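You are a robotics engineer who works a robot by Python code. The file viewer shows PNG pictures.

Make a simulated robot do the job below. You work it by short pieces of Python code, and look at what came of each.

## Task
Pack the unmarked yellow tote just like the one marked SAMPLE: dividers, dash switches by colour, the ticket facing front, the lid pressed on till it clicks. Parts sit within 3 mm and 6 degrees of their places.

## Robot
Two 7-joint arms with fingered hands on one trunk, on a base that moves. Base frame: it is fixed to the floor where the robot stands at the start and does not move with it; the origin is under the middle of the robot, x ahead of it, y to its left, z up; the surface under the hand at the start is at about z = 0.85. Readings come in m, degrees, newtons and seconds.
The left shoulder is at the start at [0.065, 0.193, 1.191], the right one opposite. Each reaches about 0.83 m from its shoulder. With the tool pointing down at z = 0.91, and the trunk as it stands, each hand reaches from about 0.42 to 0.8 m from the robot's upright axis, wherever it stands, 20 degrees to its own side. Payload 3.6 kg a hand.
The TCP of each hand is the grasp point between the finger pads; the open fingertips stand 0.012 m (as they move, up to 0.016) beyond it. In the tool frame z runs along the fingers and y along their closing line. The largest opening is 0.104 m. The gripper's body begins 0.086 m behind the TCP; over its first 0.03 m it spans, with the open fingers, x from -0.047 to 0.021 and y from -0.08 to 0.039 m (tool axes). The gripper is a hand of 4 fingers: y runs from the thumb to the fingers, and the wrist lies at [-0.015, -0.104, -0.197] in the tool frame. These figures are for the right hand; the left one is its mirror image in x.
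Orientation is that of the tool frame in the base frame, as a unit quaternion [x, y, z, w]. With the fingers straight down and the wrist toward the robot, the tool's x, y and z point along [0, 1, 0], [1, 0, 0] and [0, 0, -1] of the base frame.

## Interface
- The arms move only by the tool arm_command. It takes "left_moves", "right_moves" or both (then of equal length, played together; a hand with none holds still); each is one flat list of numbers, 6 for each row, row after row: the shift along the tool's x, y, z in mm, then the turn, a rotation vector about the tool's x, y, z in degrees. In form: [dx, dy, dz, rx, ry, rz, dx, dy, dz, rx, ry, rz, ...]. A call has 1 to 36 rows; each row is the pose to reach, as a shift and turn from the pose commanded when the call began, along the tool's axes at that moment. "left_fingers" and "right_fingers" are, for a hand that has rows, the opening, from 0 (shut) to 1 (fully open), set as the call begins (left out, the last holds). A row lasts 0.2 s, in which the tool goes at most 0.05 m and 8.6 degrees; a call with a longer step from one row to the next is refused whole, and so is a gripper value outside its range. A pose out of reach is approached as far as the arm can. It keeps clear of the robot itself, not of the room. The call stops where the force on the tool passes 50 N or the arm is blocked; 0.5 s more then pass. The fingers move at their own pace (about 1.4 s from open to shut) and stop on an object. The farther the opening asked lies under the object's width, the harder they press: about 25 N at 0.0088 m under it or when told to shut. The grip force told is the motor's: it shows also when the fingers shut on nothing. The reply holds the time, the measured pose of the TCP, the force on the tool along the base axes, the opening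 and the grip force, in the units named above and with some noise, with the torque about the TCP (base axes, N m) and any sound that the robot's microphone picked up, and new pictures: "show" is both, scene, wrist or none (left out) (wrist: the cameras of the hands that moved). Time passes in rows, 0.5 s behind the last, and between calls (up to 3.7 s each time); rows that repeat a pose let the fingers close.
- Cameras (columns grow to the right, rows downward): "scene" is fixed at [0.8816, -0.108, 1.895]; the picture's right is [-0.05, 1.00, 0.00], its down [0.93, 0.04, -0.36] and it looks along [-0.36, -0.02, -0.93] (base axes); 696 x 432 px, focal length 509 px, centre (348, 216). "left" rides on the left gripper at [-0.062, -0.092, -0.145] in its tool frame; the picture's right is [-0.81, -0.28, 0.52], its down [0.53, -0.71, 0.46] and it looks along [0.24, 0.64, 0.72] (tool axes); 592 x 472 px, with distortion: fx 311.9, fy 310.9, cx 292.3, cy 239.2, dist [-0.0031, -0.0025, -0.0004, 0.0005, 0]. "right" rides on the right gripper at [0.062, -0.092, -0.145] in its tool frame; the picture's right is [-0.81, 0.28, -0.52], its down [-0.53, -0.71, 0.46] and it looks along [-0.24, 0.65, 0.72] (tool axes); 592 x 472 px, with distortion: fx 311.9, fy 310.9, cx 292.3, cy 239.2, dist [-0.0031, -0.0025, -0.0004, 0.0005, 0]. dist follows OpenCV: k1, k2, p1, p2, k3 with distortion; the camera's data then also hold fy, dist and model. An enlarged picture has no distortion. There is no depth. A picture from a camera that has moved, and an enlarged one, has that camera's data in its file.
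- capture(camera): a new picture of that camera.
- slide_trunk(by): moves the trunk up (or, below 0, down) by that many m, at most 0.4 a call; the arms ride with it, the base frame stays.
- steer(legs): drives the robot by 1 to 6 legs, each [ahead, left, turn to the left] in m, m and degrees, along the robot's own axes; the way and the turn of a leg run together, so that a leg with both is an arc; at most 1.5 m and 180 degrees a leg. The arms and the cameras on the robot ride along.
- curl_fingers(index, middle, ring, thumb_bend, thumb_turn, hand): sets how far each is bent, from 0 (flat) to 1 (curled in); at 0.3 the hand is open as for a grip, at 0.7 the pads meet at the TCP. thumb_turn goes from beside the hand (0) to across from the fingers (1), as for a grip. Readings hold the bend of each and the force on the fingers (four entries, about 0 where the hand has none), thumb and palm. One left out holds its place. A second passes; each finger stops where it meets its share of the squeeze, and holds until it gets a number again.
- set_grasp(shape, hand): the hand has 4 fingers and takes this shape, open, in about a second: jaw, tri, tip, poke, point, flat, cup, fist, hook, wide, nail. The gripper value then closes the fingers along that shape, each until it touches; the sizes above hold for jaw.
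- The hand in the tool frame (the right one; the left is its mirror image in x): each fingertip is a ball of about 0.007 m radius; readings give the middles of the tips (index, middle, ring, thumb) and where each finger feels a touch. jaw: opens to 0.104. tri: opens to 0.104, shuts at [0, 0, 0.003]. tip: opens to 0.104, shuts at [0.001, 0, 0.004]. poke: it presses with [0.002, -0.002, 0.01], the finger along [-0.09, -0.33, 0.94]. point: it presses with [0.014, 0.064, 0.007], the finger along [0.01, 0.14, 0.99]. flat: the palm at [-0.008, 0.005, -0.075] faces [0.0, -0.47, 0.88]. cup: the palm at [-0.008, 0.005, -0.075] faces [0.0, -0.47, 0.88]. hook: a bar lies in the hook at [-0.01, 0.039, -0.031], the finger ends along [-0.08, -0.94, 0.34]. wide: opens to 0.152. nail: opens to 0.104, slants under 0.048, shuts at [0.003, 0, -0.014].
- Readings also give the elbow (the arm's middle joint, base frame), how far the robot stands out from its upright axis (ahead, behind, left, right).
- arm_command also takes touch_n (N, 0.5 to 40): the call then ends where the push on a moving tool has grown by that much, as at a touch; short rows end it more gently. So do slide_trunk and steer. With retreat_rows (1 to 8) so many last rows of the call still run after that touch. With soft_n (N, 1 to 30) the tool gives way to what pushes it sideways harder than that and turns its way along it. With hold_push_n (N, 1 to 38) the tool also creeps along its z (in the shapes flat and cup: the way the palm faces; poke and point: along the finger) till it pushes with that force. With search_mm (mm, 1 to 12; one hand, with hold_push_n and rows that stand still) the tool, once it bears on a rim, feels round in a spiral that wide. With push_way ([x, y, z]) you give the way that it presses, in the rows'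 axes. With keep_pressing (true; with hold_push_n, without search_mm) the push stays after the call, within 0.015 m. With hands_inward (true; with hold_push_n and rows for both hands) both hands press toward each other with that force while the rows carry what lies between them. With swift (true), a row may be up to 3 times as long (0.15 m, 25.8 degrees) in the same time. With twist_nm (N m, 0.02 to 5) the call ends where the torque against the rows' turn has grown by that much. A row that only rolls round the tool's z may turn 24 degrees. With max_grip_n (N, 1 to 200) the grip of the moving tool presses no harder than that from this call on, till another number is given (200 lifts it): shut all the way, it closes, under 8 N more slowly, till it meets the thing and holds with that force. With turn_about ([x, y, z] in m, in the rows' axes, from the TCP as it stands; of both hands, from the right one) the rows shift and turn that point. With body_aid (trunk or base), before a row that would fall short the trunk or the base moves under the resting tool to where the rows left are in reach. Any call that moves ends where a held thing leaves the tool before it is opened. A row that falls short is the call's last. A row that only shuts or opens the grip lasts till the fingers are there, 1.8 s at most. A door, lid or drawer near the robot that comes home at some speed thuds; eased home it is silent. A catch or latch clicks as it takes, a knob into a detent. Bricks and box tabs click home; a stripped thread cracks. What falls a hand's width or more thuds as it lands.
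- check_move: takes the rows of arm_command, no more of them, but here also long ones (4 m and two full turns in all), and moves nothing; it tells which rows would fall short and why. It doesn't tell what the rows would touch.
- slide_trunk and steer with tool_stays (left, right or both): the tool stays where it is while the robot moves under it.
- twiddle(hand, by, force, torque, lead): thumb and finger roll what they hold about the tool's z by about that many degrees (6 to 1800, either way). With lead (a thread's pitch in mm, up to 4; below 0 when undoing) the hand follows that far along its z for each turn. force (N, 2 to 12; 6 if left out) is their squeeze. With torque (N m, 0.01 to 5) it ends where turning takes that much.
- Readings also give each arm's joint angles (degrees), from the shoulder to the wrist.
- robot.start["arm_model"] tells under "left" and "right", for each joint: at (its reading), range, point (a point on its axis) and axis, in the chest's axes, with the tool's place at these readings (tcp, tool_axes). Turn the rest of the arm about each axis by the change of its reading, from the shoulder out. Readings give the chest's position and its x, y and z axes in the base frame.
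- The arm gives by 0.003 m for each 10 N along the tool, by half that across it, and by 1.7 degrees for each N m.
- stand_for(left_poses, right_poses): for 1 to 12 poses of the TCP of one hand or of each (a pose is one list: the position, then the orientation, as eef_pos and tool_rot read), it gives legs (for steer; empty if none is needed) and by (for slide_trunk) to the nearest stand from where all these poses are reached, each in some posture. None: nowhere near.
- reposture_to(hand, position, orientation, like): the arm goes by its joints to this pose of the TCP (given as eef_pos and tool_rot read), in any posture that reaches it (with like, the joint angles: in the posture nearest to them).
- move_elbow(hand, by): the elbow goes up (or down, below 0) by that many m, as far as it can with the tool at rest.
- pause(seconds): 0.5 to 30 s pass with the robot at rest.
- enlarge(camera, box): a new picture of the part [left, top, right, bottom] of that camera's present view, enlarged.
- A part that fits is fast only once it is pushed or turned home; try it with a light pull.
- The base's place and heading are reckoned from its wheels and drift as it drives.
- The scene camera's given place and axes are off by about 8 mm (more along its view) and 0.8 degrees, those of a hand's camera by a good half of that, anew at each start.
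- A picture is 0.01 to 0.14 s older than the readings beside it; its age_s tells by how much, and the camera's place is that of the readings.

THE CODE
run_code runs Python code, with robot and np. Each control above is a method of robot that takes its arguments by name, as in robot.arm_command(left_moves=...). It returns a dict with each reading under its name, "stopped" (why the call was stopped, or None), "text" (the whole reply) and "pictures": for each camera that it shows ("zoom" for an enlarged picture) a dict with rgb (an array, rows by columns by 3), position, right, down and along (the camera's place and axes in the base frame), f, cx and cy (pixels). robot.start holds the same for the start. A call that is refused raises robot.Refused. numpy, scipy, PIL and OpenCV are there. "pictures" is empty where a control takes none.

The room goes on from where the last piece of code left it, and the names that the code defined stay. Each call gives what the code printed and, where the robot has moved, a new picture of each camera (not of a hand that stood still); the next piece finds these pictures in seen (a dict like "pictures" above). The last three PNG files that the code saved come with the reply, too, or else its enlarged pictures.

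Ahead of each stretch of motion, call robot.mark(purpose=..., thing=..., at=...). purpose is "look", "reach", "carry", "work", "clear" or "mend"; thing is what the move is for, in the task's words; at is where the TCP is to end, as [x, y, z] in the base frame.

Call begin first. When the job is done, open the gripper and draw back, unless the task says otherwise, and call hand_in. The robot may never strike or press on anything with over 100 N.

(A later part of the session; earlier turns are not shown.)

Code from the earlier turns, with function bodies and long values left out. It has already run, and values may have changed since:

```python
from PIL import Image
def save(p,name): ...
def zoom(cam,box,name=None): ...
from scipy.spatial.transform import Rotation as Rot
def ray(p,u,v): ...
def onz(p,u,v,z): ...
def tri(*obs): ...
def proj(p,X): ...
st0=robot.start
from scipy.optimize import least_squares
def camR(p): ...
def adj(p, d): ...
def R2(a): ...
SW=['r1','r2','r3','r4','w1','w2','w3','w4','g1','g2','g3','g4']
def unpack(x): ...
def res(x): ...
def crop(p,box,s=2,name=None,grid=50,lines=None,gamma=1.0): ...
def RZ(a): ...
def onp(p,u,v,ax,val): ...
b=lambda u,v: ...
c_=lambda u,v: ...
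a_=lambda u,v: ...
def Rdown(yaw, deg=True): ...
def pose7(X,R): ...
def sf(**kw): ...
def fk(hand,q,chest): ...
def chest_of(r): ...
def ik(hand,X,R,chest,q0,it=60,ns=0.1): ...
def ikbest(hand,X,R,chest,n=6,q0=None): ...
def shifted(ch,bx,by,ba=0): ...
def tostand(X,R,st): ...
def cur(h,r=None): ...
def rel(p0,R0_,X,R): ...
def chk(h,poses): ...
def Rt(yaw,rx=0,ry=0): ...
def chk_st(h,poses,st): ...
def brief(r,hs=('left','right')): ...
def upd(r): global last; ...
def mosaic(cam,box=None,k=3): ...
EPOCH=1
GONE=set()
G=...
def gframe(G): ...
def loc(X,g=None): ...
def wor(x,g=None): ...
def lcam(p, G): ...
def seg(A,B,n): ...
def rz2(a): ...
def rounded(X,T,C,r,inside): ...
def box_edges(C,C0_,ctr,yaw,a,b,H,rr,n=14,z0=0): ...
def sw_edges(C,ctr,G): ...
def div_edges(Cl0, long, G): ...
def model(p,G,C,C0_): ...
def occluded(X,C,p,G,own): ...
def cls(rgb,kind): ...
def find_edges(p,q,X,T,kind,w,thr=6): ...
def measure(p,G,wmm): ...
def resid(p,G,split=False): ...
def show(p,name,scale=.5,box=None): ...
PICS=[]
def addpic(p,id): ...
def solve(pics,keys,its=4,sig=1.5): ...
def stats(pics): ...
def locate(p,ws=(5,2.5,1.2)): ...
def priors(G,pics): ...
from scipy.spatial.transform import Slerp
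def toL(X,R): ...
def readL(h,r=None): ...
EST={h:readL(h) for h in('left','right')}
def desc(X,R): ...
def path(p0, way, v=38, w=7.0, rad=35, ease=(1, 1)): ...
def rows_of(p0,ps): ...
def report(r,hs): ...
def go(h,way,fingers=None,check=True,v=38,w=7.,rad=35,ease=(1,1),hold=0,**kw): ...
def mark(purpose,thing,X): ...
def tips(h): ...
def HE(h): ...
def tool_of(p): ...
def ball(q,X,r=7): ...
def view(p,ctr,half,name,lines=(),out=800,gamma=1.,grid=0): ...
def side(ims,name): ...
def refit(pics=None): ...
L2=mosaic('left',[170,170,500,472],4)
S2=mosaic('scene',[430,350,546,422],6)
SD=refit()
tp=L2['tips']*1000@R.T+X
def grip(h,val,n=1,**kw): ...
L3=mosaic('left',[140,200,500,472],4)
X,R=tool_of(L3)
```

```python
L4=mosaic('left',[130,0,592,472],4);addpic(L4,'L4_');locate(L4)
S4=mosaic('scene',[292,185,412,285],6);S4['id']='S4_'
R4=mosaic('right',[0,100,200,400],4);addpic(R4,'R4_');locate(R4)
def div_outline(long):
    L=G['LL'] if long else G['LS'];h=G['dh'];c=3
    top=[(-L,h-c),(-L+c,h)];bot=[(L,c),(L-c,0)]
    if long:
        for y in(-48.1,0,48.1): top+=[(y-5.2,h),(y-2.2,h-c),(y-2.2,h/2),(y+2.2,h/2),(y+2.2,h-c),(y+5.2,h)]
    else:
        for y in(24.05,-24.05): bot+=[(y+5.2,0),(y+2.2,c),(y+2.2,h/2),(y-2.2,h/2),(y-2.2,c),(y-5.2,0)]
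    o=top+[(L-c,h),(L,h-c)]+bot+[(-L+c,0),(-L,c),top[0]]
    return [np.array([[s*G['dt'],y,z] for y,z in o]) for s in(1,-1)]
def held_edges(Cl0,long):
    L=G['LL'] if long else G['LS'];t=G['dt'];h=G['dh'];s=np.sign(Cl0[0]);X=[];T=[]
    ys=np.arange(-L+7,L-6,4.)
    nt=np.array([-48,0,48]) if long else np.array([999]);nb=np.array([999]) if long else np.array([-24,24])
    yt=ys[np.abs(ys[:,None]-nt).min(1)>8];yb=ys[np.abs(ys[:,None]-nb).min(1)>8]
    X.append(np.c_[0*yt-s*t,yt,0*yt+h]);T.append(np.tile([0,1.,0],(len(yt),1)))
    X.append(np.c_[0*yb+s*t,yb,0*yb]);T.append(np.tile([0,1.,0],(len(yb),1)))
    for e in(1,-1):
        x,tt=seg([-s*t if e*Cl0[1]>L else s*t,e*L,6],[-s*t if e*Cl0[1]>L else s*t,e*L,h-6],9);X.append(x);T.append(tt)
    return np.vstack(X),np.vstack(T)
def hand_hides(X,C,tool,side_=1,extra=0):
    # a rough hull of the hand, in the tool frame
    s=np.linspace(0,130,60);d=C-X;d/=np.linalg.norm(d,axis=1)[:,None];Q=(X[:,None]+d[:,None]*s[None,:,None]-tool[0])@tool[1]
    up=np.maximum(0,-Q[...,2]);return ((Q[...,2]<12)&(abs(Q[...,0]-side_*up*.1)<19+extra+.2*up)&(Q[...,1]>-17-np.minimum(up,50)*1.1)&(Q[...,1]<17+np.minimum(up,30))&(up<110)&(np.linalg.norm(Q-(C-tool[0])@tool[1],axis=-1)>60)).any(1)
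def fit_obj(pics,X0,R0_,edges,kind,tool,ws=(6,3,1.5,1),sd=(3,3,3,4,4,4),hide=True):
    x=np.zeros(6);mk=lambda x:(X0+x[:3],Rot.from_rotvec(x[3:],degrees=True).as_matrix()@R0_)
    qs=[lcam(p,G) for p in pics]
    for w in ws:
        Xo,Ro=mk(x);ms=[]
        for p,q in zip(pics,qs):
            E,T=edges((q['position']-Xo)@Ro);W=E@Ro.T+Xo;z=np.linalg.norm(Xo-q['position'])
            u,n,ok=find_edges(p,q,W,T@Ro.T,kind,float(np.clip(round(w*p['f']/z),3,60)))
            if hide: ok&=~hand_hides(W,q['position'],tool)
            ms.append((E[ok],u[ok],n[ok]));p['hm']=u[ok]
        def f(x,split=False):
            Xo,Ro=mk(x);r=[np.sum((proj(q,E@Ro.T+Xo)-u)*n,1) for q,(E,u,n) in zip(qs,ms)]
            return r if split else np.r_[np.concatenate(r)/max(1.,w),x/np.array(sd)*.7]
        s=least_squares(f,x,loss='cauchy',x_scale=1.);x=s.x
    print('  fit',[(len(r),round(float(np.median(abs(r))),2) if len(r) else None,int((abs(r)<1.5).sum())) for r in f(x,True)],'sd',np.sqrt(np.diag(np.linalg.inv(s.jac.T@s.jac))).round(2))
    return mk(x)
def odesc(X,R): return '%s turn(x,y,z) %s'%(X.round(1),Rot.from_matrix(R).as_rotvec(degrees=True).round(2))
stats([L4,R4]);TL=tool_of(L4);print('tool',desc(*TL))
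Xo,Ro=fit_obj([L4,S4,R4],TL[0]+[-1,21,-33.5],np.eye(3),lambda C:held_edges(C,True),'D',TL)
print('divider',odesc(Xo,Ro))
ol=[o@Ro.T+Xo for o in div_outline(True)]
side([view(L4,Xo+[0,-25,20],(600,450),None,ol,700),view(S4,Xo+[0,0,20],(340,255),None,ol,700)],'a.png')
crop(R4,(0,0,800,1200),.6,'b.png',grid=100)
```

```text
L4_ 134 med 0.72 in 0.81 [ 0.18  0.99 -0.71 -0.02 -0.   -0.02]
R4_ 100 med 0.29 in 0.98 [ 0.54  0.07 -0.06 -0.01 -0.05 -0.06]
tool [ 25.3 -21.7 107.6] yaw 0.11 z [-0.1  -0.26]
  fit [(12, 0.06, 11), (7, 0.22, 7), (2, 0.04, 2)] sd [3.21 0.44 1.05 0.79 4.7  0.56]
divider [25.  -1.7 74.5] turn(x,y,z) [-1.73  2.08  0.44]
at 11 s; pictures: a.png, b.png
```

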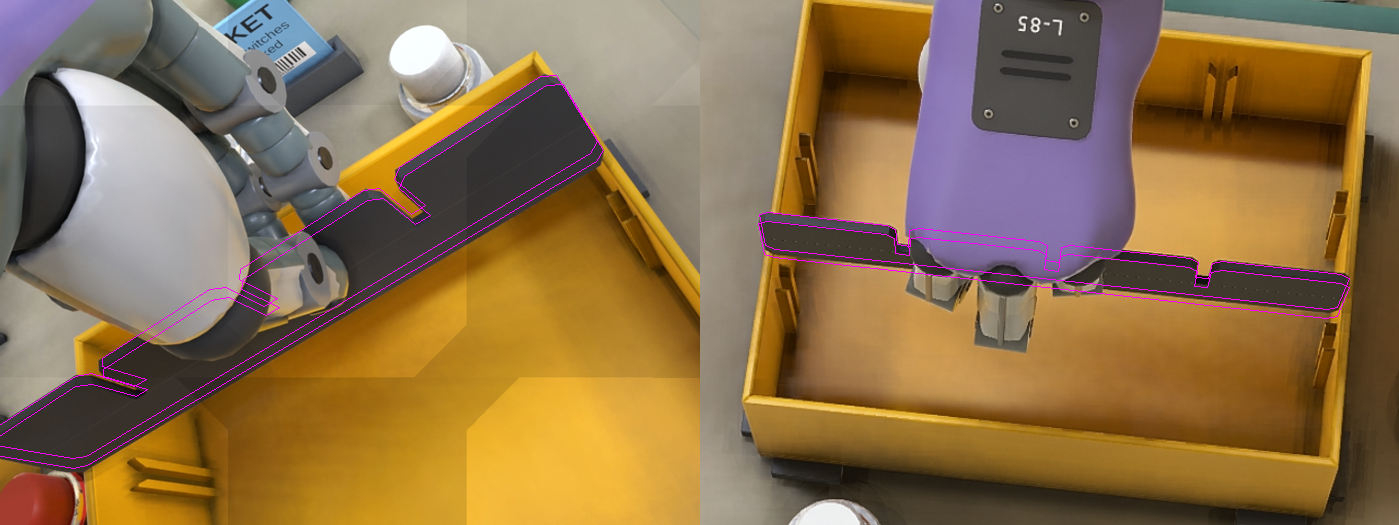

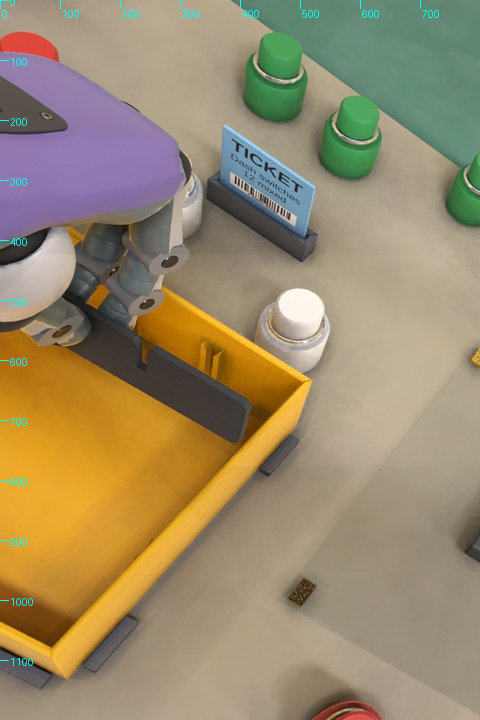

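```python
_cls=cls
def cls(rgb,kind):
    r,g,b=rgb[...,0],rgb[...,1],rgb[...,2]
    if kind=='H': return (rgb.max(-1)<112)&(b>=.62*r)&(g<1.2*r+3)
    return _cls(rgb,kind)
SD=refit();stats(PICS)
print({k_:(round(float(G[k_]),2),round(float(SD[k_]),2)) for k_ in ['ox','oy','oz','oa','a','b','H','dh','LL','D4x','D4y','left0','left1','left2']})
TL=tool_of(L4);print('tool',desc(*TL))
Xo,Ro=fit_obj([L4,S4,R4],TL[0]+[-1,21,-33.5],np.eye(3),lambda C:held_edges(C,True),'H',TL)
print('divider',odesc(Xo,Ro))
ol=[o@Ro.T+Xo for o in div_outline(True)]
side([view(L4,Xo+[0,-25,20],(600,450),None,ol,700),view(R4,Xo+[0,-55,20],(220,165),None,ol,700)],'a.png')
```

```text
S0_ 401 med 0.30 in 0.94 [0 0 0 0 0 0]
R0_ 317 med 0.42 in 0.97 [-0.26 -0.05 -0.08 -0.04  0.05  0.06]
L0_ 277 med 0.32 in 0.93 [ 0.28 -0.02 -0.46 -0.01 -0.13 -0.03]
L1_ 263 med 0.30 in 0.97 [-0.41  0.17  1.44  0.02 -0.03  0.04]
R1_ 274 med 0.26 in 0.97 [ 0.25 -0.09 -0.31  0.01 -0.05 -0.03]
L2_ 57 med 0.31 in 1.00 [ 0.06 -1.05  0.27  0.01  0.06 -0.02]
L3_ 35 med 0.69 in 0.97 [-0.23  0.45 -0.58  0.06  0.09  0.01]
L4_ 134 med 0.52 in 0.83 [ 0.13  0.38 -0.44 -0.01 -0.02 -0.01]
R4_ 99 med 0.28 in 0.98 [ 0.34  0.04 -0.02 -0.01 -0.03 -0.04]
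{'ox': (526.34, 2.01), 'oy': (-114.49, 1.99), 'oz': (861.44, 2.32), 'oa': (-3.73, 0.14), 'a': (73.44, 0.19), 'b': (97.47, 0.24), 'H': (65.43, 0.44), 'dh': (39.34, 0.22), 'LL': (93.79, 0.26), 'D4x': (234.52, 0.62), 'D4y': (274.84, 0.7), 'left0': (-0.17, 2.04), 'left1': (-0.27, 2.06), 'left2': (-3.34, 2.05)}
tool [ 25.4 -21.4 107.6] yaw 0.12 z [-0.09 -0.25]
  fit [(31, 0.29, 31), (56, 0.44, 56), (31, 0.17, 31)] sd [0.07 0.07 0.19 0.15 0.11 0.06]
divider [23.5 -1.5 74.9] turn(x,y,z) [-1.44  4.24  0.54]
at 11 s; pictures: a.png
```

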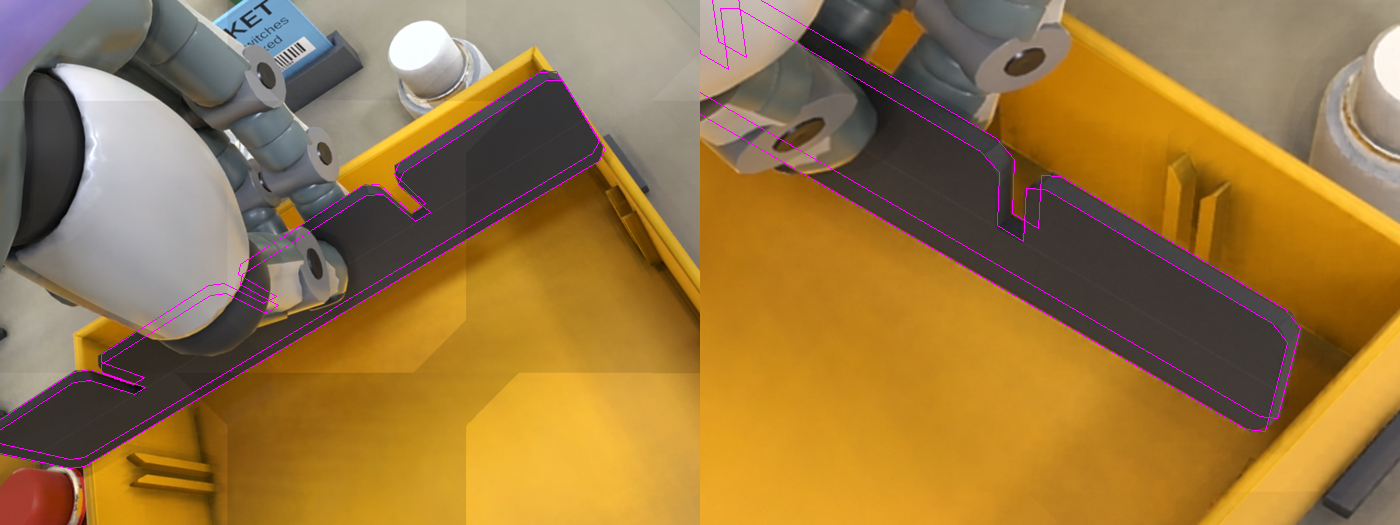

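```python
PX,PY=24.1,48.2
def tool_for(TL,obj,Xd,Rd):
    Rn=Rd@obj[1].T;return np.array(Xd,float)+Rn@(TL[0]-obj[0]),Rn@TL[1]
EST['left']=TL
Rd=Rot.from_euler('y',1,degrees=True).as_matrix()
r=go('left',[tool_for(TL,(Xo,Ro),[PX,0,70],Rd),tool_for(TL,(Xo,Ro),[PX,0,52],Rd)],v=6,w=3,rad=3,touch_n=5)
NP=[5]
def look(h,box=None,k=3,keep=True):
    p=mosaic(h,box,k);NP[0]+=1;addpic(p,h[0].upper()+str(NP[0])+'_');locate(p);stats([p]);return p
def held_div(long,guess,hb=[110,100,592,472],rb=[0,200,130,360],name='a.png'):
    Lp=look('left',hb,3);Sp=mosaic('scene',[296,195,412,267],6);Sp['id']='Sx_'
    Rp=mosaic('right',rb,4);Rp['id']='R4_'
    for a in('position','right','down','along'): Rp[a]=R4[a]
    Rp['id']='Rx_'
    TL=tool_of(Lp);print('tool',desc(*TL),'| expected',desc(*EST['left']))
    return Lp,Sp,Rp,TL
Lp=look('left',[110,100,592,472],3);Sp=mosaic('scene',[296,195,412,267],6)
TL=tool_of(Lp);print('tool',desc(*TL),'| expected',desc(*EST['left']))
Xo,Ro=fit_obj([Lp,Sp],np.array([PX,0,52]),Rd,lambda C:held_edges(C,True),'H',TL,ws=(3,1.5,1))
print('divider',odesc(Xo,Ro))
ol=[o@Ro.T+Xo for o in div_outline(True)]
side([view(Lp,Xo+[0,-25,20],(450,338),None,ol,640),view(Sp,Xo+[0,0,20],(320,240),None,ol,640)],'a.png')
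```

```text
t 13.1 stopped: None
  left [ 24.3 -21.7  86. ] yaw -0.11 z [2.97 0.99] F [0.4, 0.6, 0.5] T [-0.02, 0.01, -0.06] gap 0.0 grip 25.0 [11.5, 12.6, 0.0, 0.0, 24.1, 0.0] q [89, 14, -74, 116, 28, -106, 78] elb [0.43 0.16 1.06]
   left_touch [[-0.0097, 0.0004, 0.0029], [0.0091, -0.0005, 0.0033], None, [0.0007, -0.0031, 0.0037]]
   left joints allow a turn about the tool's z of [240.0, -90.0]
L6_ 75 med 0.64 in 0.85 [ 0.04  0.12 -0.17  0.03  0.03 -0.09]
tool [ 24.  -21.1  85.7] yaw -0.10 z [2.92 1.05] | expected [ 23.9 -20.7  84.3] yaw -0.47 z [3.16 1.17]
  fit [(30, 0.16, 29), (28, 0.13, 28)] sd [0.1  0.11 0.28 0.21 0.16 0.08]
divider [23.5 -0.2 53.8] turn(x,y,z) [0.04 1.41 0.63]
at 13 s; pictures: scene, left, a.png
```

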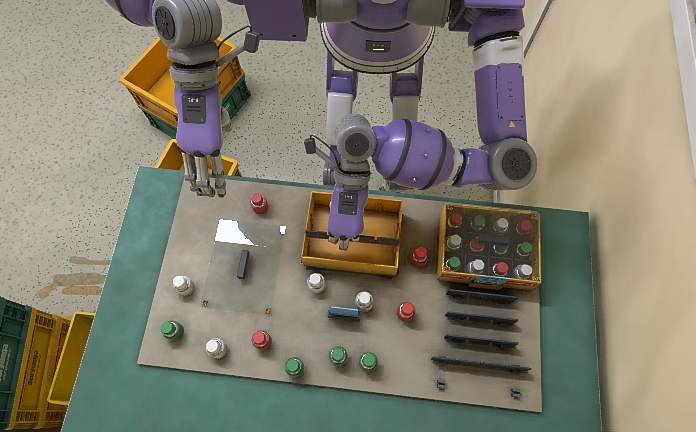

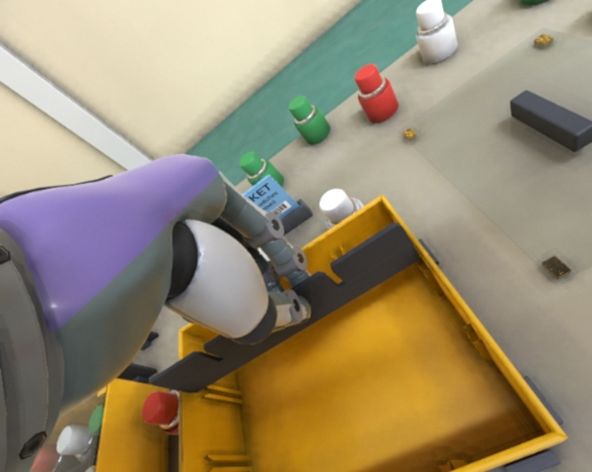

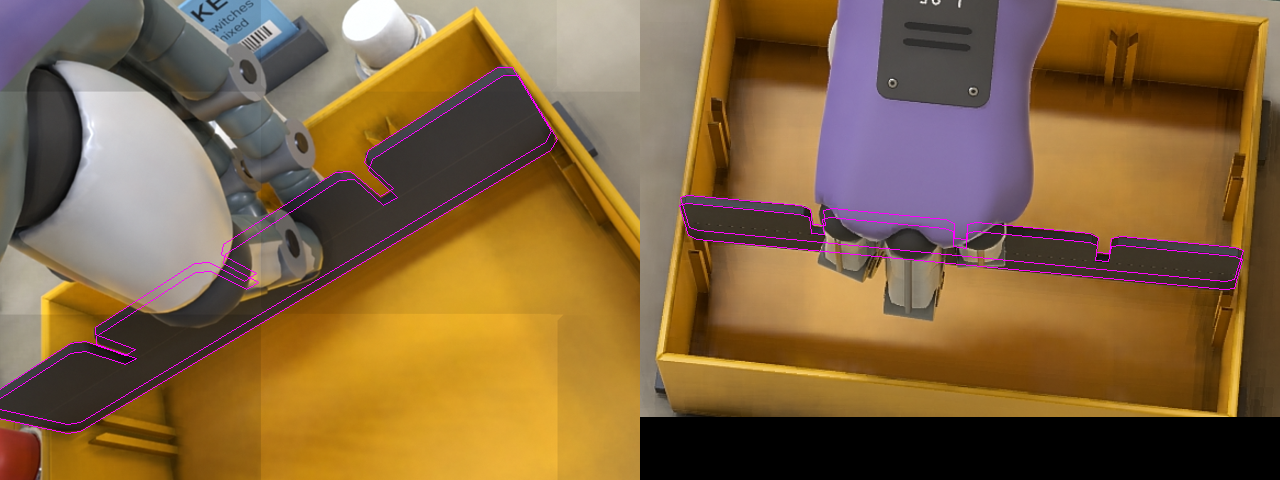

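```python
EST['left']=TL
Rd=Rot.from_euler('y',.5,degrees=True).as_matrix()
r=go('left',[tool_for(TL,(Xo,Ro),[PX,0,49],Rd),tool_for(TL,(Xo,Ro),[PX,0,0.],Rd)],v=5,w=3,rad=2,touch_n=6)
Lp=look('left',[110,100,592,472],3);Sp=mosaic('scene',[296,195,412,280],6)
TL=tool_of(Lp);print('tool',desc(*TL),'| expected',desc(*EST['left']))
Xo,Ro=fit_obj([Lp,Sp],np.array([PX,0,TL[0][2]-32]),Rd,lambda C:held_edges(C,True),'H',TL,ws=(3,1.5,1))
print('divider',odesc(Xo,Ro))
ol=[o@Ro.T+Xo for o in div_outline(True)]
side([view(Lp,Xo+[0,-25,20],(450,338),None,ol,640),view(Sp,Xo+[0,0,20],(320,240),None,ol,640)],'a.png')
```

```text
t 16.5 stopped: stopped in row 13 (left hand): the force on the tool changed by as much as was asked; the commanded pose now lies on the row's line, as far along as the tool got
  left [ 24.4 -20.6  35.4] yaw -1.33 z [3.95 0.97] F [0.2, 0.7, 1.2] T [-0.05, -0.02, 0.0] gap 0.0 grip 24.9 [10.0, 13.9, 0.0, 0.0, 24.0, 0.0] q [85, 16, -80, 114, 21, -99, 79] elb [0.42 0.17 1.04]
   left_touch [[-0.0064, 0.0013, 0.0032], [0.0084, 0.0008, 0.0033], None, [0.0008, -0.003, 0.0035]]
   left joints allow a turn about the tool's z of [240.0, -90.0]
   stopped in row 13 (left hand) the force on the tool changed by as much as was asked; the commanded pose now lies on the row's line, as far along as the tool got
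L7_ 24 med 0.60 in 0.96 [-0.23  0.35  0.64  0.03  0.01  0.07]
tool [ 23.2 -21.3  35.5] yaw -1.12 z [3.95 1.07] | expected [ 24.4 -20.6  35.4] yaw -1.33 z [3.95 0.97]
  fit [(8, 0.05, 8), (17, 0.1, 17)] sd [2.89 4.29 0.57 0.45 4.29 0.16]
divider [23.8 -0.   2.7] turn(x,y,z) [-0.13  0.1   0.85]
at 17 s; pictures: scene, left, a.png
```

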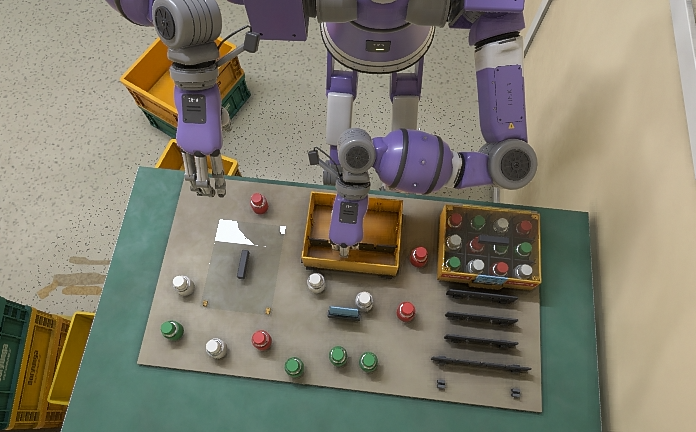

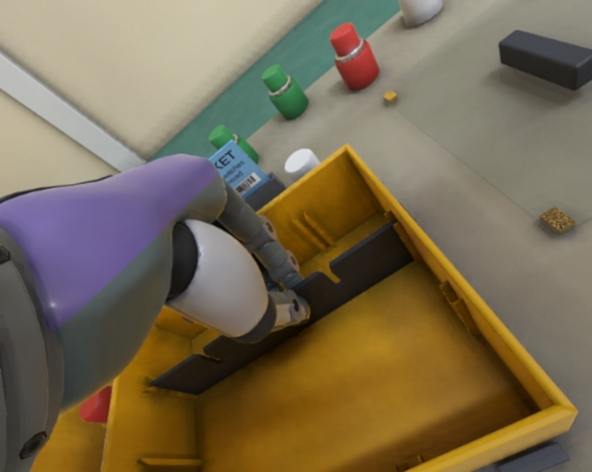

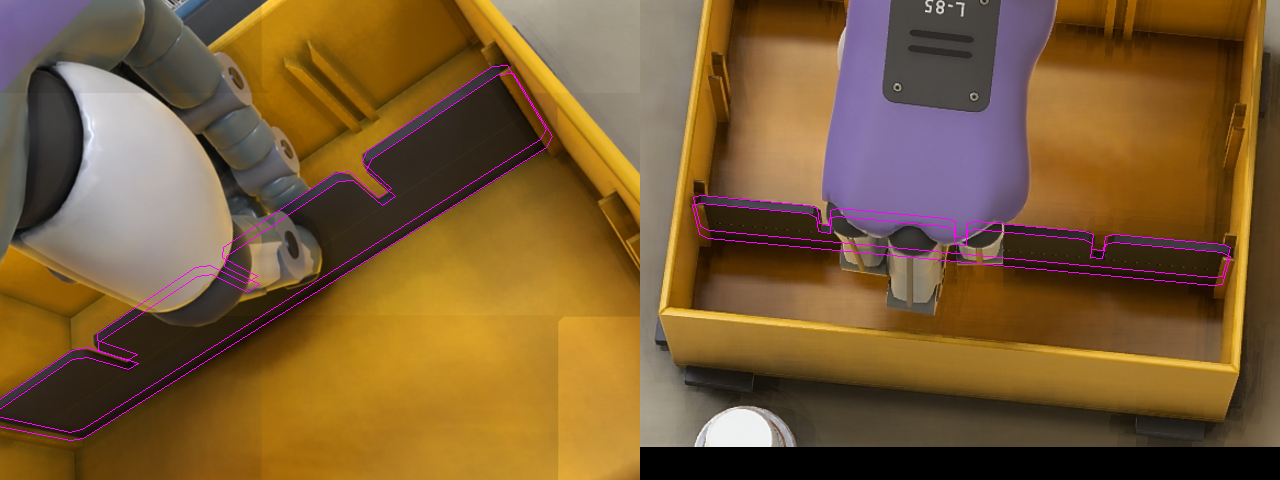

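```python
def go(h,way,fingers=None,check=True,v=38,w=7.,rad=35,ease=(1,1),hold=0,first=False,tail=None,**kw):
    ps=path(EST[h],way,v,w,rad,ease if tail is None else (ease[0],1))
    if tail is not None: ps+=path(ps[-1],tail[0],tail[1],w,rad,(0,1))
    ps=([EST[h]] if first else [])+ps+[ps[-1]]*hold;rows=rows_of(EST[h],ps)
    if check:
        t=robot.check_move(**{h+'_moves':rows})['text']
        if not t.startswith('every row'): raise RuntimeError(t)
    a={h+'_moves':rows}
    if fingers is not None: a[h+'_fingers']=float(fingers)
    r=upd(robot.arm_command(**a,**kw));report(r,[h])
    rd=readL(h)
    if r['stopped'] or 'hold_push_n' in kw or 'soft_n' in kw or np.linalg.norm(rd[0]-ps[-1][0])>4: EST[h]=rd
    else: EST[h]=blend(ps[-1],rd,.5)
    return r
def blend(a,b,s): return a[0]*(1-s)+b[0]*s,Slerp([0,1],Rot.from_matrix([a[1],b[1]]))(s).as_matrix()
def report(r,hs):
    print('t',r.get('time_s'),'stopped:',r['stopped'])
    for h in hs:
        print(' ',h,desc(*readL(h,r)),'F',r[h+'_force'],'T',r[h+'_ft_torque'],'gap',r[h+'_finger_gap'],'grip',r[h+'_finger_force'],r[h+'_finger forces'],'q',np.round(r[h+'_joint angles']).astype(int).tolist(),'elb',np.round(r[h+'_elbow'],2))
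    for k_,v in r.items():
        if k_ not in st0 and 'allow' not in k_ and not k_.startswith('stopped'): print('  ',k_,v)
def up(p,dz): return p[0]+[0,0,dz],p[1]
PICS.remove(Lp)
EST['left']=TL
X=np.array([G['D4x']-.5,G['D4y']-22,33.5]);R=Rt(0,-3)
mark('clear','long divider',TL[0]+[0,0,55])
r=go('left',[up(TL,55)],fingers=0.15,first=True,ease=(1,0),v=25)
mark('reach','second long divider',X)
r=go('left',[(np.array([130,70,105.]),R),(X+[0,0,65],R),(X,R)],rad=40,ease=(1,1))
Lp=look('left',[140,200,500,472],3);TL=tool_of(Lp);print('tool',desc(*TL))
Sp=mosaic('scene',[296,195,412,280],6)
ol=[o+[PX,0,2.7] for o in div_outline(True)]
side([view(Lp,TL[0],(300,225),None,[],500),view(Sp,np.array([10,0,30]),(320,240),None,ol,640)],'a.png')
```

```text
Traceback (most recent call last):
  File "code26", line 24, in <module>
    PICS.remove(Lp)
    ~~~~~~~~~~~^^^^
ValueError: The truth value of an array with more than one element is ambiguous. Use a.any() or a.all()
at 17 s; pictures: none, as the robot has not moved
```

```python
EST['left']=TL
X=np.array([G['D4x']-.5,G['D4y']-22,33.5]);R=Rt(0,-3)
mark('clear','long divider',TL[0]+[0,0,55])
r=go('left',[up(TL,55)],fingers=0.15,first=True,v=25)
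mark('reach','second long divider',X)
r=go('left',[(np.array([130,70,105.]),R),(X+[0,0,65],R),(X,R)],rad=40)
Lp=look('left',[140,200,500,472],3);TL=tool_of(Lp);print('tool',desc(*TL))
Sp=mosaic('scene',[296,195,412,280],6)
ol=[o+[PX,0,2.7] for o in div_outline(True)]
side([view(Lp,TL[0],(300,225),None,[],500),view(Sp,np.array([10,0,30]),(320,240),None,ol,640)],'a.png')
```

```text
t 18.9 stopped: None
  left [ 22.8 -20.5  88.8] yaw -1.17 z [3.95 0.98] F [0.2, 0.8, 0.3] T [-0.02, -0.01, 0.02] gap 0.017 grip 0.1 [0.1, 0.0, 0.0, 0.1, 0.0, 0.0] q [89, 14, -74, 117, 27, -106, 77] elb [0.43 0.16 1.06]
t 22.0 stopped: None
  left [234.4 254.   34.6] yaw 0.09 z [ 3.09 -0.22] F [-0.3, 0.4, 0.5] T [0.0, -0.03, 0.0] gap 0.017 grip 0.0 [0.0, 0.0, 0.0, 0.0, 0.1, 0.0] q [89, 35, -62, 72, 46, -58, 32] elb [0.4  0.27 1.08]
L8_ 39 med 0.45 in 0.97 [ 0.2  -0.29  0.46  0.03 -0.06 -0.04]
tool [234.9 253.7  34.5] yaw -0.02 z [ 3.15 -0.16]
at 22 s; pictures: scene, left, a.png
```

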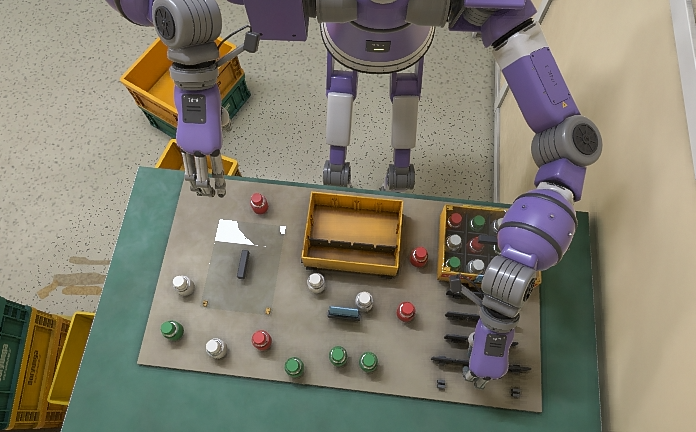

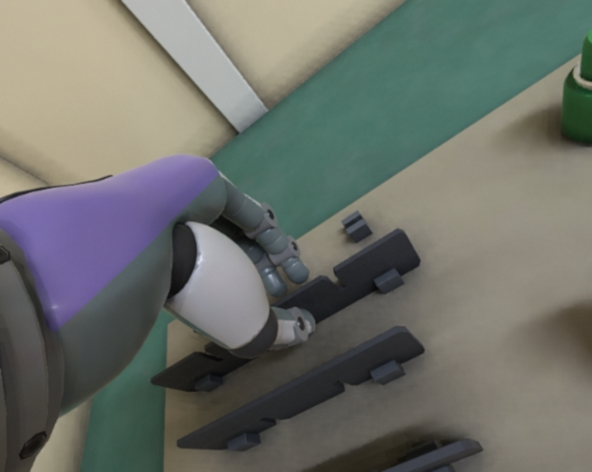

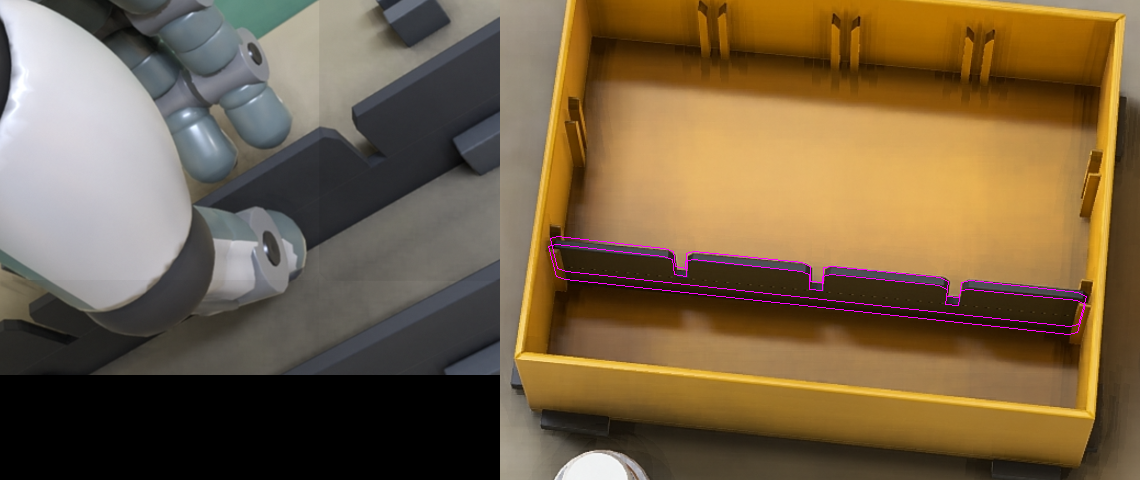

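```python
EST['left']=TL
r=grip('left',0);GONE.add('D4')
mark('carry','second long divider',[-24,-22,36])
Rc=Rt(-.5,-3)@Rot.from_euler('y',0,degrees=True).as_matrix()
r=go('left',[up(TL,88),(np.array([110,45,123.]),Rc),(np.array([-23.5,-21,106.]),Rc)],rad=45);tips('left')
def held_div(long,off,Rg,hb=[110,60,592,472],sb=[292,175,412,280],rb=None,ws=(6,3,1.5,1)):
    Lp=look('left',hb,3);pics=[Lp,mosaic('scene',sb,6)]
    if rb: pics.append(look('right',rb,4))
    TL=tool_of(Lp);print('tool',desc(*TL),'| expected',desc(*EST['left']))
    Xo,Ro=fit_obj(pics,TL[0]+off,Rg,lambda C:held_edges(C,long),'H',TL,ws=ws)
    print('divider',odesc(Xo,rz2(0 if long else 90)@Ro))
    ol=[o@Ro.T+Xo for o in div_outline(long)]
    side([view(Lp,TL[0]+[0,0,-12],(480,360),None,ol,560),view(pics[1],Xo+[0,0,20],(330,248),None,ol,560)],'a.png')
    EST['left']=TL;return TL,(Xo,Ro)
TL,ob=held_div(True,[-1,21,-33.5],np.eye(3),rb=[0,200,130,400])
```

```text
t 23.3 stopped: None
  left [234.3 254.2  34.8] yaw 0.09 z [ 3.09 -0.22] F [0.7, 0.6, 0.3] T [0.0, 0.01, -0.02] gap 0.0009 grip 25.5 [6.6, 8.0, 0.0, 0.1, 14.4, 0.0] q [89, 35, -62, 72, 46, -58, 32] elb [0.4  0.27 1.08]
   left_mean force [0.17, -0.3, 0.16]
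   left_touch [[-0.0081, -0.0005, 0.0022], [0.0092, -0.0001, 0.0035], None, [0.0007, -0.0029, 0.0027]]
   right_mean force [0.24, -0.11, 0.26]
left tri [[-7.6, 5.1, 3.3], [8.4, 5.1, 3.8], [25.0, -6.7, -57.1], [0.2, -8.0, 2.0]] [0.71, 0.71, 0.96, 0.69, 1.0]
t 26.8 stopped: None
  left [-24.7 -20.8 104.6] yaw -0.33 z [3.32 0.18] F [0.0, 0.7, 0.2] T [0.04, 0.01, 0.02] gap 0.0001 grip 25.1 [9.4, 13.6, 0.1, 0.0, 23.0, 0.0] q [96, 15, -80, 126, 35, -110, 91] elb [0.45 0.16 1.09]
   left_touch [[-0.0087, 0.0005, 0.0028], [0.0099, 0.0014, 0.0033], None, [0.0007, -0.0018, 0.0014]]
left tri [[-8.6, 5.0, 2.4], [8.4, 5.1, 3.8], [25.1, -3.7, -65.9], [0.8, -6.6, 2.0]] [0.71, 0.71, 1.0, 0.69, 1.0]
L9_ 113 med 0.71 in 0.75 [-0.04  1.08 -0.68  0.08 -0.03  0.01]
R10_ 24 med 0.69 in 0.79 [ 0.74  0.3   0.53  0.05 -0.13 -0.01]
tool [-24.6 -21.3 105.2] yaw -0.31 z [3.23 0.21] | expected [-24.1 -20.9 105.3] yaw -0.42 z [3.16 0.08]
  fit [(31, 0.33, 31), (37, 0.6, 26), (30, 0.97, 24)] sd [0.11 0.1  0.25 0.22 0.18 0.09]
divider [-25.8  -0.6  71.7] turn(x,y,z) [-1.06  3.44 -0.33]
at 27 s; pictures: scene, left, a.png
```

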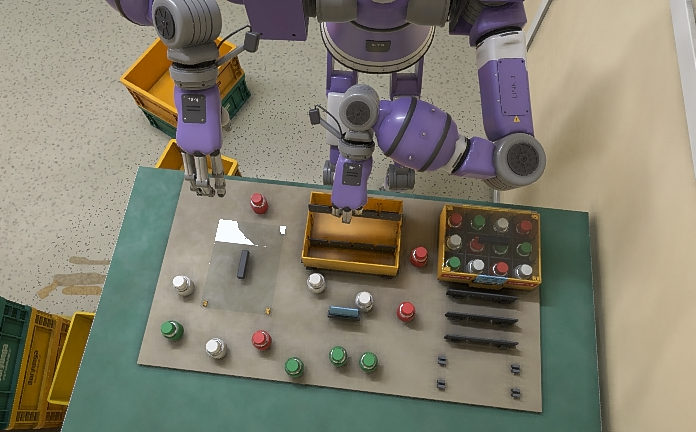

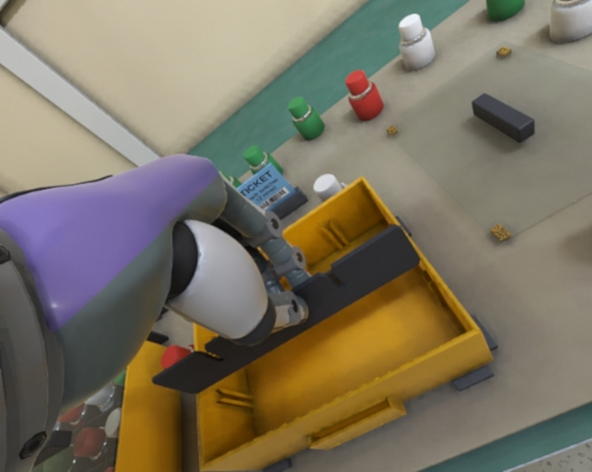

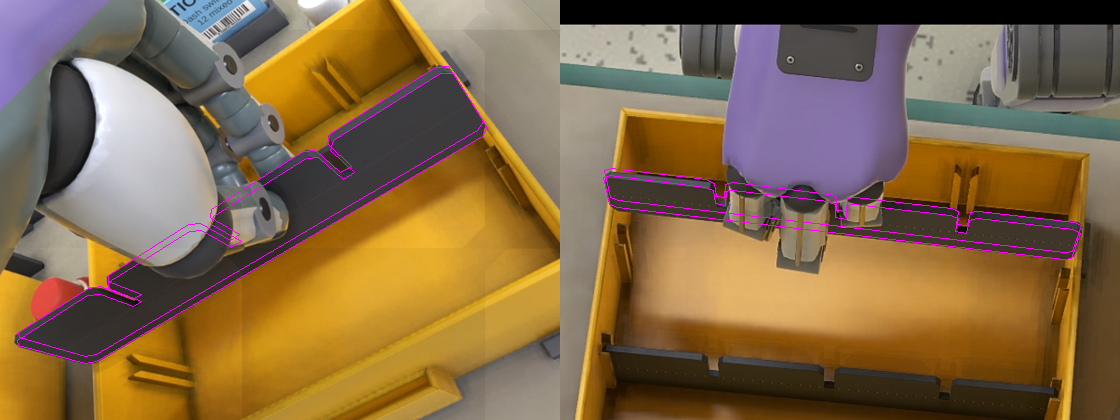

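```python
_model=model
G.update(tx=0.,ty=0.,ta=0.)
def model(p,G,C,C0_):
    out=_model(p,G,C,C0_)
    if p.get('late',True):
        t=p.get('tote') or (G['tx'],G['ty'],G['ta'])
        out['T']=box_edges(C,C0_,np.array([t[0],t[1],0]),t[2],G['a'],G['b'],G['H'],G['rr'])
    return out
for p in PICS: p['late']=p['id'] in('L8_','L9_','R10_','L7_')
def tote_now():
    Sp=mosaic('scene',[296,183,412,286],6);Sp['id']='Sx_';Sp['skip']=[n for n in SW]+['S','B']+['D%d'%i for i in range(1,6)]
    for w in(2.5,1.2): measure(Sp,G,w);sd=solve([Sp],['tx','ty','ta'],3)
    r=resid(Sp,G);print('tote',[round(G[k_],2) for k_ in('tx','ty','ta')],len(r),np.median(abs(r)).round(2));return Sp
Sp=tote_now()
Lp,Rp=PICS[-2:];locate(Lp);locate(Rp);stats([Lp,Rp])
print({n:np.median(abs(v)).round(1) for n,v in resid(Lp,G,True).items()})
TL=tool_of(Lp);print(desc(*TL))
Sp=mosaic('scene',[292,175,412,280],6)
for pics in([Lp,Sp],[Lp,Rp],[Lp,Sp,Rp]):
    ob=fit_obj(pics,ob[0],ob[1],lambda C:held_edges(C,True),'H',TL,ws=(2.5,1.5,1));print(odesc(*ob))
ol=[o@ob[1].T+ob[0] for o in div_outline(True)]
side([view(Rp,ob[0]+[0,-70,20],(120,120),None,ol,450),view(Sp,ob[0]+[0,-70,20],(100,100),None,ol,450),view(Sp,ob[0]+[0,70,20],(100,100),None,ol,450)],'a.png')
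```

```text
tote [np.float64(0.5), np.float64(0.66), np.float64(0.32)] 42 0.14
L9_ 116 med 0.60 in 0.92 [ 0.32  1.66 -0.63  0.05 -0.02 -0.03]
R10_ 24 med 0.47 in 0.88 [ 1.09  0.56  0.49  0.09 -0.16  0.01]
{'T': np.float64(0.5), 'S': np.float64(0.4), 'r2': np.float64(1.0), 'r4': np.float64(0.9), 'g2': np.float64(0.7), 'g3': np.float64(0.6), 'D1': np.float64(0.3), 'B': np.float64(1.5)}
[-24.3 -20.9 105.2] yaw -0.34 z [3.22 0.18]
  fit [(31, 0.32, 31), (44, 0.29, 44)] sd [0.11 0.1  0.26 0.2  0.17 0.09]
[-25.3  -0.   71.3] turn(x,y,z) [-0.72  3.38  0.05]
  fit [(31, 0.16, 31), (30, 0.28, 30)] sd [0.23 0.13 0.41 0.31 0.13 0.18]
[-25.9  -0.1  72.2] turn(x,y,z) [-0.65  3.21  0.09]
  fit [(31, 0.24, 31), (45, 0.65, 38), (30, 0.61, 27)] sd [0.1  0.09 0.21 0.18 0.16 0.08]
[-25.4  -0.1  71.5] turn(x,y,z) [-0.83  3.43 -0.12]
at 27 s; pictures: a.png
```

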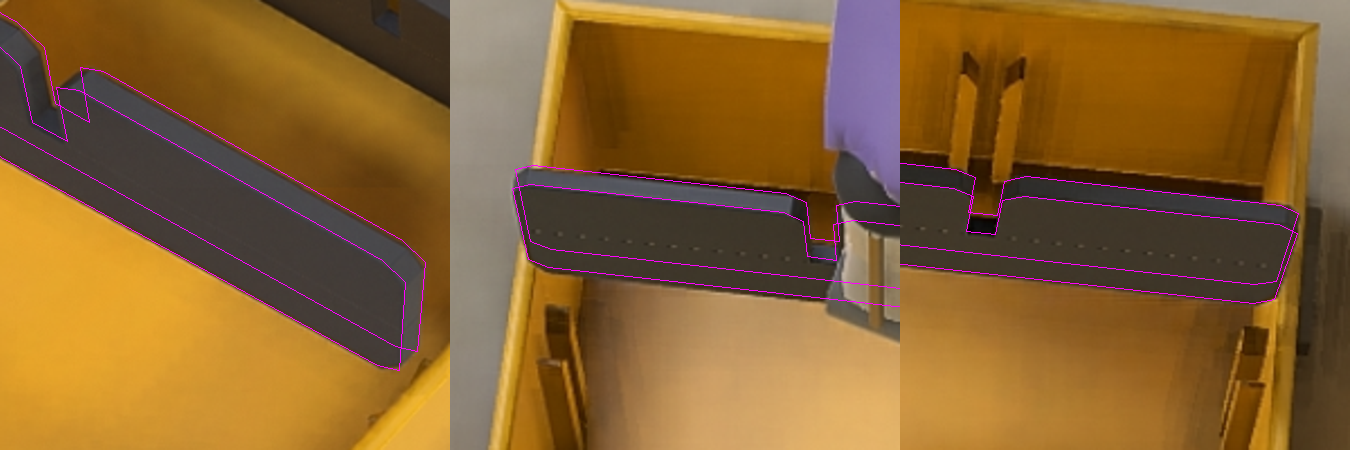

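```python
def inT(x,R=np.eye(3)): Rz=rz2(G['ta']);return np.array([G['tx'],G['ty'],0])+Rz@np.array(x,float),Rz@R
def Ry(a): return Rot.from_euler('y',a,degrees=True).as_matrix()
EST['left']=TL
r=go('left',[tool_for(TL,ob,*inT([-PX-.2,0,68],Ry(1.7))),tool_for(TL,ob,*inT([-PX-.3,0,0],Ry(1.5)))],v=5,w=2,rad=2,touch_n=6)
Lp=look('left',[110,60,592,472],3);Sp=tote_now();locate(Lp)
TL=tool_of(Lp);print('tool',desc(*TL))
ol=[o@inT([0,0,0])[1].T+inT([s*PX,0,2.7])[0] for s in(1,-1) for o in div_outline(True)]
side([view(Lp,TL[0]+[0,0,-12],(480,360),None,ol,560),view(Sp,np.array([0,0,35]),(330,248),None,ol,560)],'a.png')
```

```text
t 30.8 stopped: stopped in row 17 (left hand): the force on the tool changed by as much as was asked; the commanded pose now lies on the row's line, as far along as the tool got
  left [-23.9 -22.4  36.9] yaw 0.05 z [4.59 0.88] F [-0.8, -0.1, 1.3] T [-0.02, 0.0, -0.03] gap 0.0001 grip 25.3 [9.1, 13.5, 0.0, 0.1, 22.9, 0.0] q [96, 16, -94, 123, 28, -102, 98] elb [0.44 0.17 1.08]
   left_touch [[-0.009, 0.0012, 0.0033], [0.0093, 0.0006, 0.0021], None, [0.0013, -0.0018, 0.002]]
L11_ 56 med 0.63 in 0.79 [ 0.31  0.4   0.34 -0.03 -0.05  0.03]
tote [np.float64(0.5), np.float64(0.61), np.float64(0.32)] 45 0.13
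tool [-23.7 -21.6  37.2] yaw 0.04 z [4.68 0.91]
at 31 s; pictures: scene, left, a.png
```

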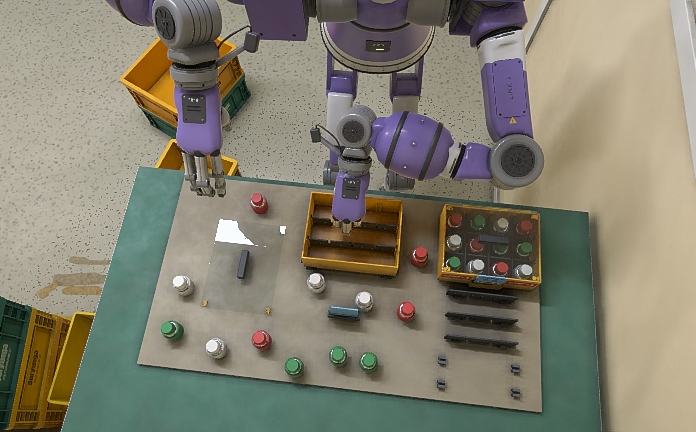

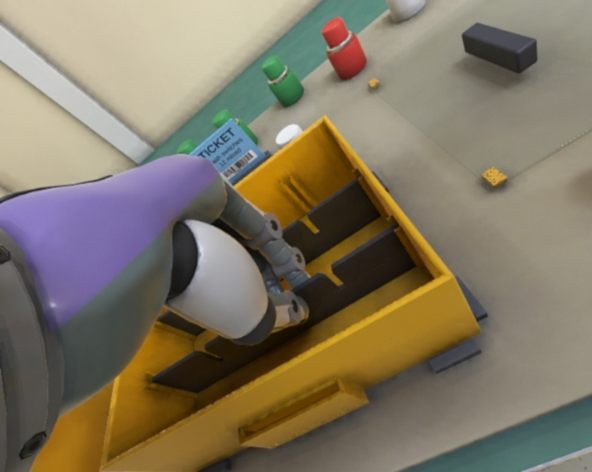

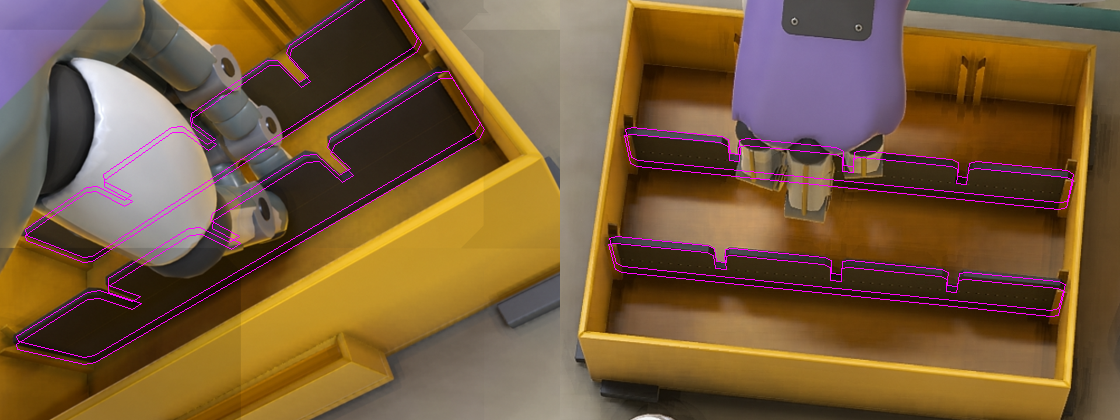

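```python
EST['left']=TL
X=np.array([G['D3x']-.5,G['D3y'],33.5]);R=Rt(0,-4)
mark('clear','second long divider',TL[0]+[0,0,55])
r=go('left',[(TL[0]+[-2,0,55],TL[1])],fingers=0.14,first=True,v=25)
mark('reach','short divider',X)
r=go('left',[(np.array([110,90,112.]),R),(X+[0,0,70],R),(X,R)],rad=40)
Lp=look('left',[140,200,592,472],3);TL=tool_of(Lp);print('tool',desc(*TL))
view(Lp,TL[0],(200,150),'a.png',[],400)
```

```text
t 33.2 stopped: None
  left [-25.2 -21.8  92. ] yaw 0.05 z [4.59 0.88] F [-0.3, -0.3, -0.2] T [-0.02, 0.04, 0.02] gap 0.0158 grip 0.1 [0.1, 0.0, 0.1, 0.0, 0.0, 0.0] q [102, 15, -89, 126, 36, -106, 98] elb [0.45 0.17 1.12]
t 36.4 stopped: None
  left [189.8 273.8  34.3] yaw -0.00 z [4.29 0.06] F [-0.6, 0.9, -1.0] T [0.03, 0.01, 0.0] gap 0.0158 grip 0.1 [0.1, 0.1, 0.0, 0.0, 0.0, 0.0] q [98, 48, -83, 87, 50, -51, 46] elb [0.37 0.32 1.13]
L12_ 43 med 0.19 in 0.88 [-0.24 -0.05  1.01  0.06 -0.02 -0.05]
tool [190.1 274.2  34.9] yaw -0.05 z [4.28 0.15]
at 36 s; pictures: scene, left, a.png
```

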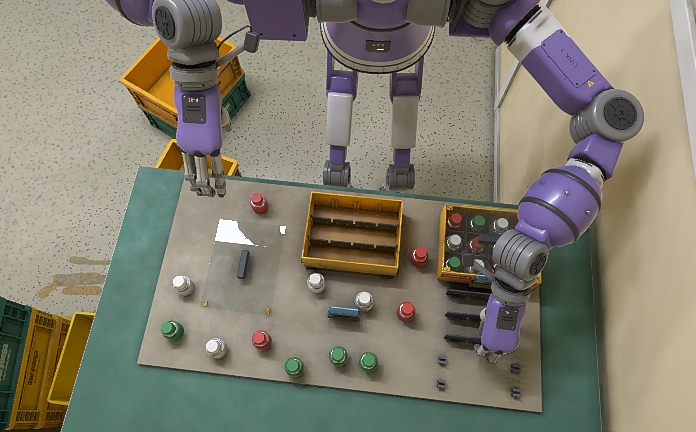

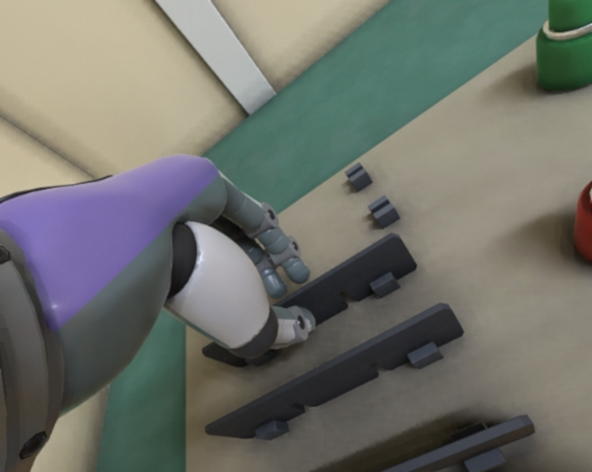

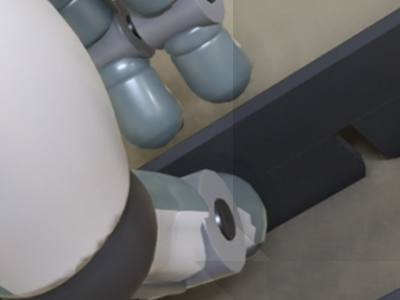

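```python
EST['left']=TL
r=grip('left',0);GONE.add('D3')
mark('carry','short divider',[0,-48,36])
Rc=Rt(-90,-4.5)
r=go('left',[up(TL,88),(np.array([110,110,124.]),Rt(-45,-4.5)),(np.array([1,-48,107.]),Rc)],rad=45);tips('left')
TL,ob=held_div(False,[0,1,-33.5],rz2(-90),hb=[110,60,592,472],rb=[0,130,150,400])
```

```text
t 37.9 stopped: None
  left [189.8 273.7  34.6] yaw -0.00 z [ 4.38 -0.02] F [0.0, -0.9, 0.4] T [-0.04, -0.02, -0.04] gap 0.0013 grip 25.0 [10.3, 10.4, 0.0, 0.0, 20.6, 0.0] q [98, 48, -83, 87, 50, -51, 46] elb [0.37 0.33 1.12]
   left_mean force [-0.28, -0.18, 0.12]
   left_touch [[-0.0038, 0.0001, 0.0032], [0.0095, 0.0004, 0.0025], None, [0.0014, -0.0025, 0.0021]]
   right_mean force [0.03, 0.08, 0.18]
left tri [[-4.1, 5.4, 3.3], [10.2, 5.2, 3.2], [24.3, -6.5, -60.2], [0.9, -7.1, 1.2]] [0.71, 0.71, 0.98, 0.69, 1.0]
t 41.9 stopped: None
  left [ -0.3 -47.8 107.4] yaw -89.70 z [-0.19 -4.47] F [0.2, 0.7, 0.2] T [0.01, -0.01, 0.01] gap 0.0005 grip 25.5 [10.2, 13.0, 0.0, 0.0, 23.2, 0.0] q [104, 26, -81, 102, 95, -57, -23] elb [0.44 0.23 1.14]
   left_touch [[-0.0103, 0.0008, 0.0028], [0.0093, 0.0009, 0.0027], None, [0.0, -0.0027, 0.002]]
left tri [[-10.2, 5.1, 3.0], [8.5, 5.1, 2.8], [25.5, -3.9, -66.4], [0.7, -6.0, 1.8]] [0.71, 0.71, 1.0, 0.69, 1.0]
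L13_ 84 med 0.60 in 0.76 [ 0.32  0.58 -0.26 -0.07  0.   -0.04]
R14_ 62 med 0.33 in 0.95 [ 1.09  0.57  0.44  0.08 -0.15  0.01]
tool [  0.5 -45.4 107. ] yaw -89.70 z [-0.17 -4.54] | expected [  0.3 -47.9 107.2] yaw -89.85 z [-0.09 -4.48]
  fit [(17, 0.22, 16), (27, 0.28, 27), (5, 0.1, 5)] sd [0.15 0.14 0.23 0.23 0.31 0.1 ]
divider [  0.7 -44.   73.2] turn(x,y,z) [-1.64  3.3  -1.22]
at 42 s; pictures: scene, left, a.png
```

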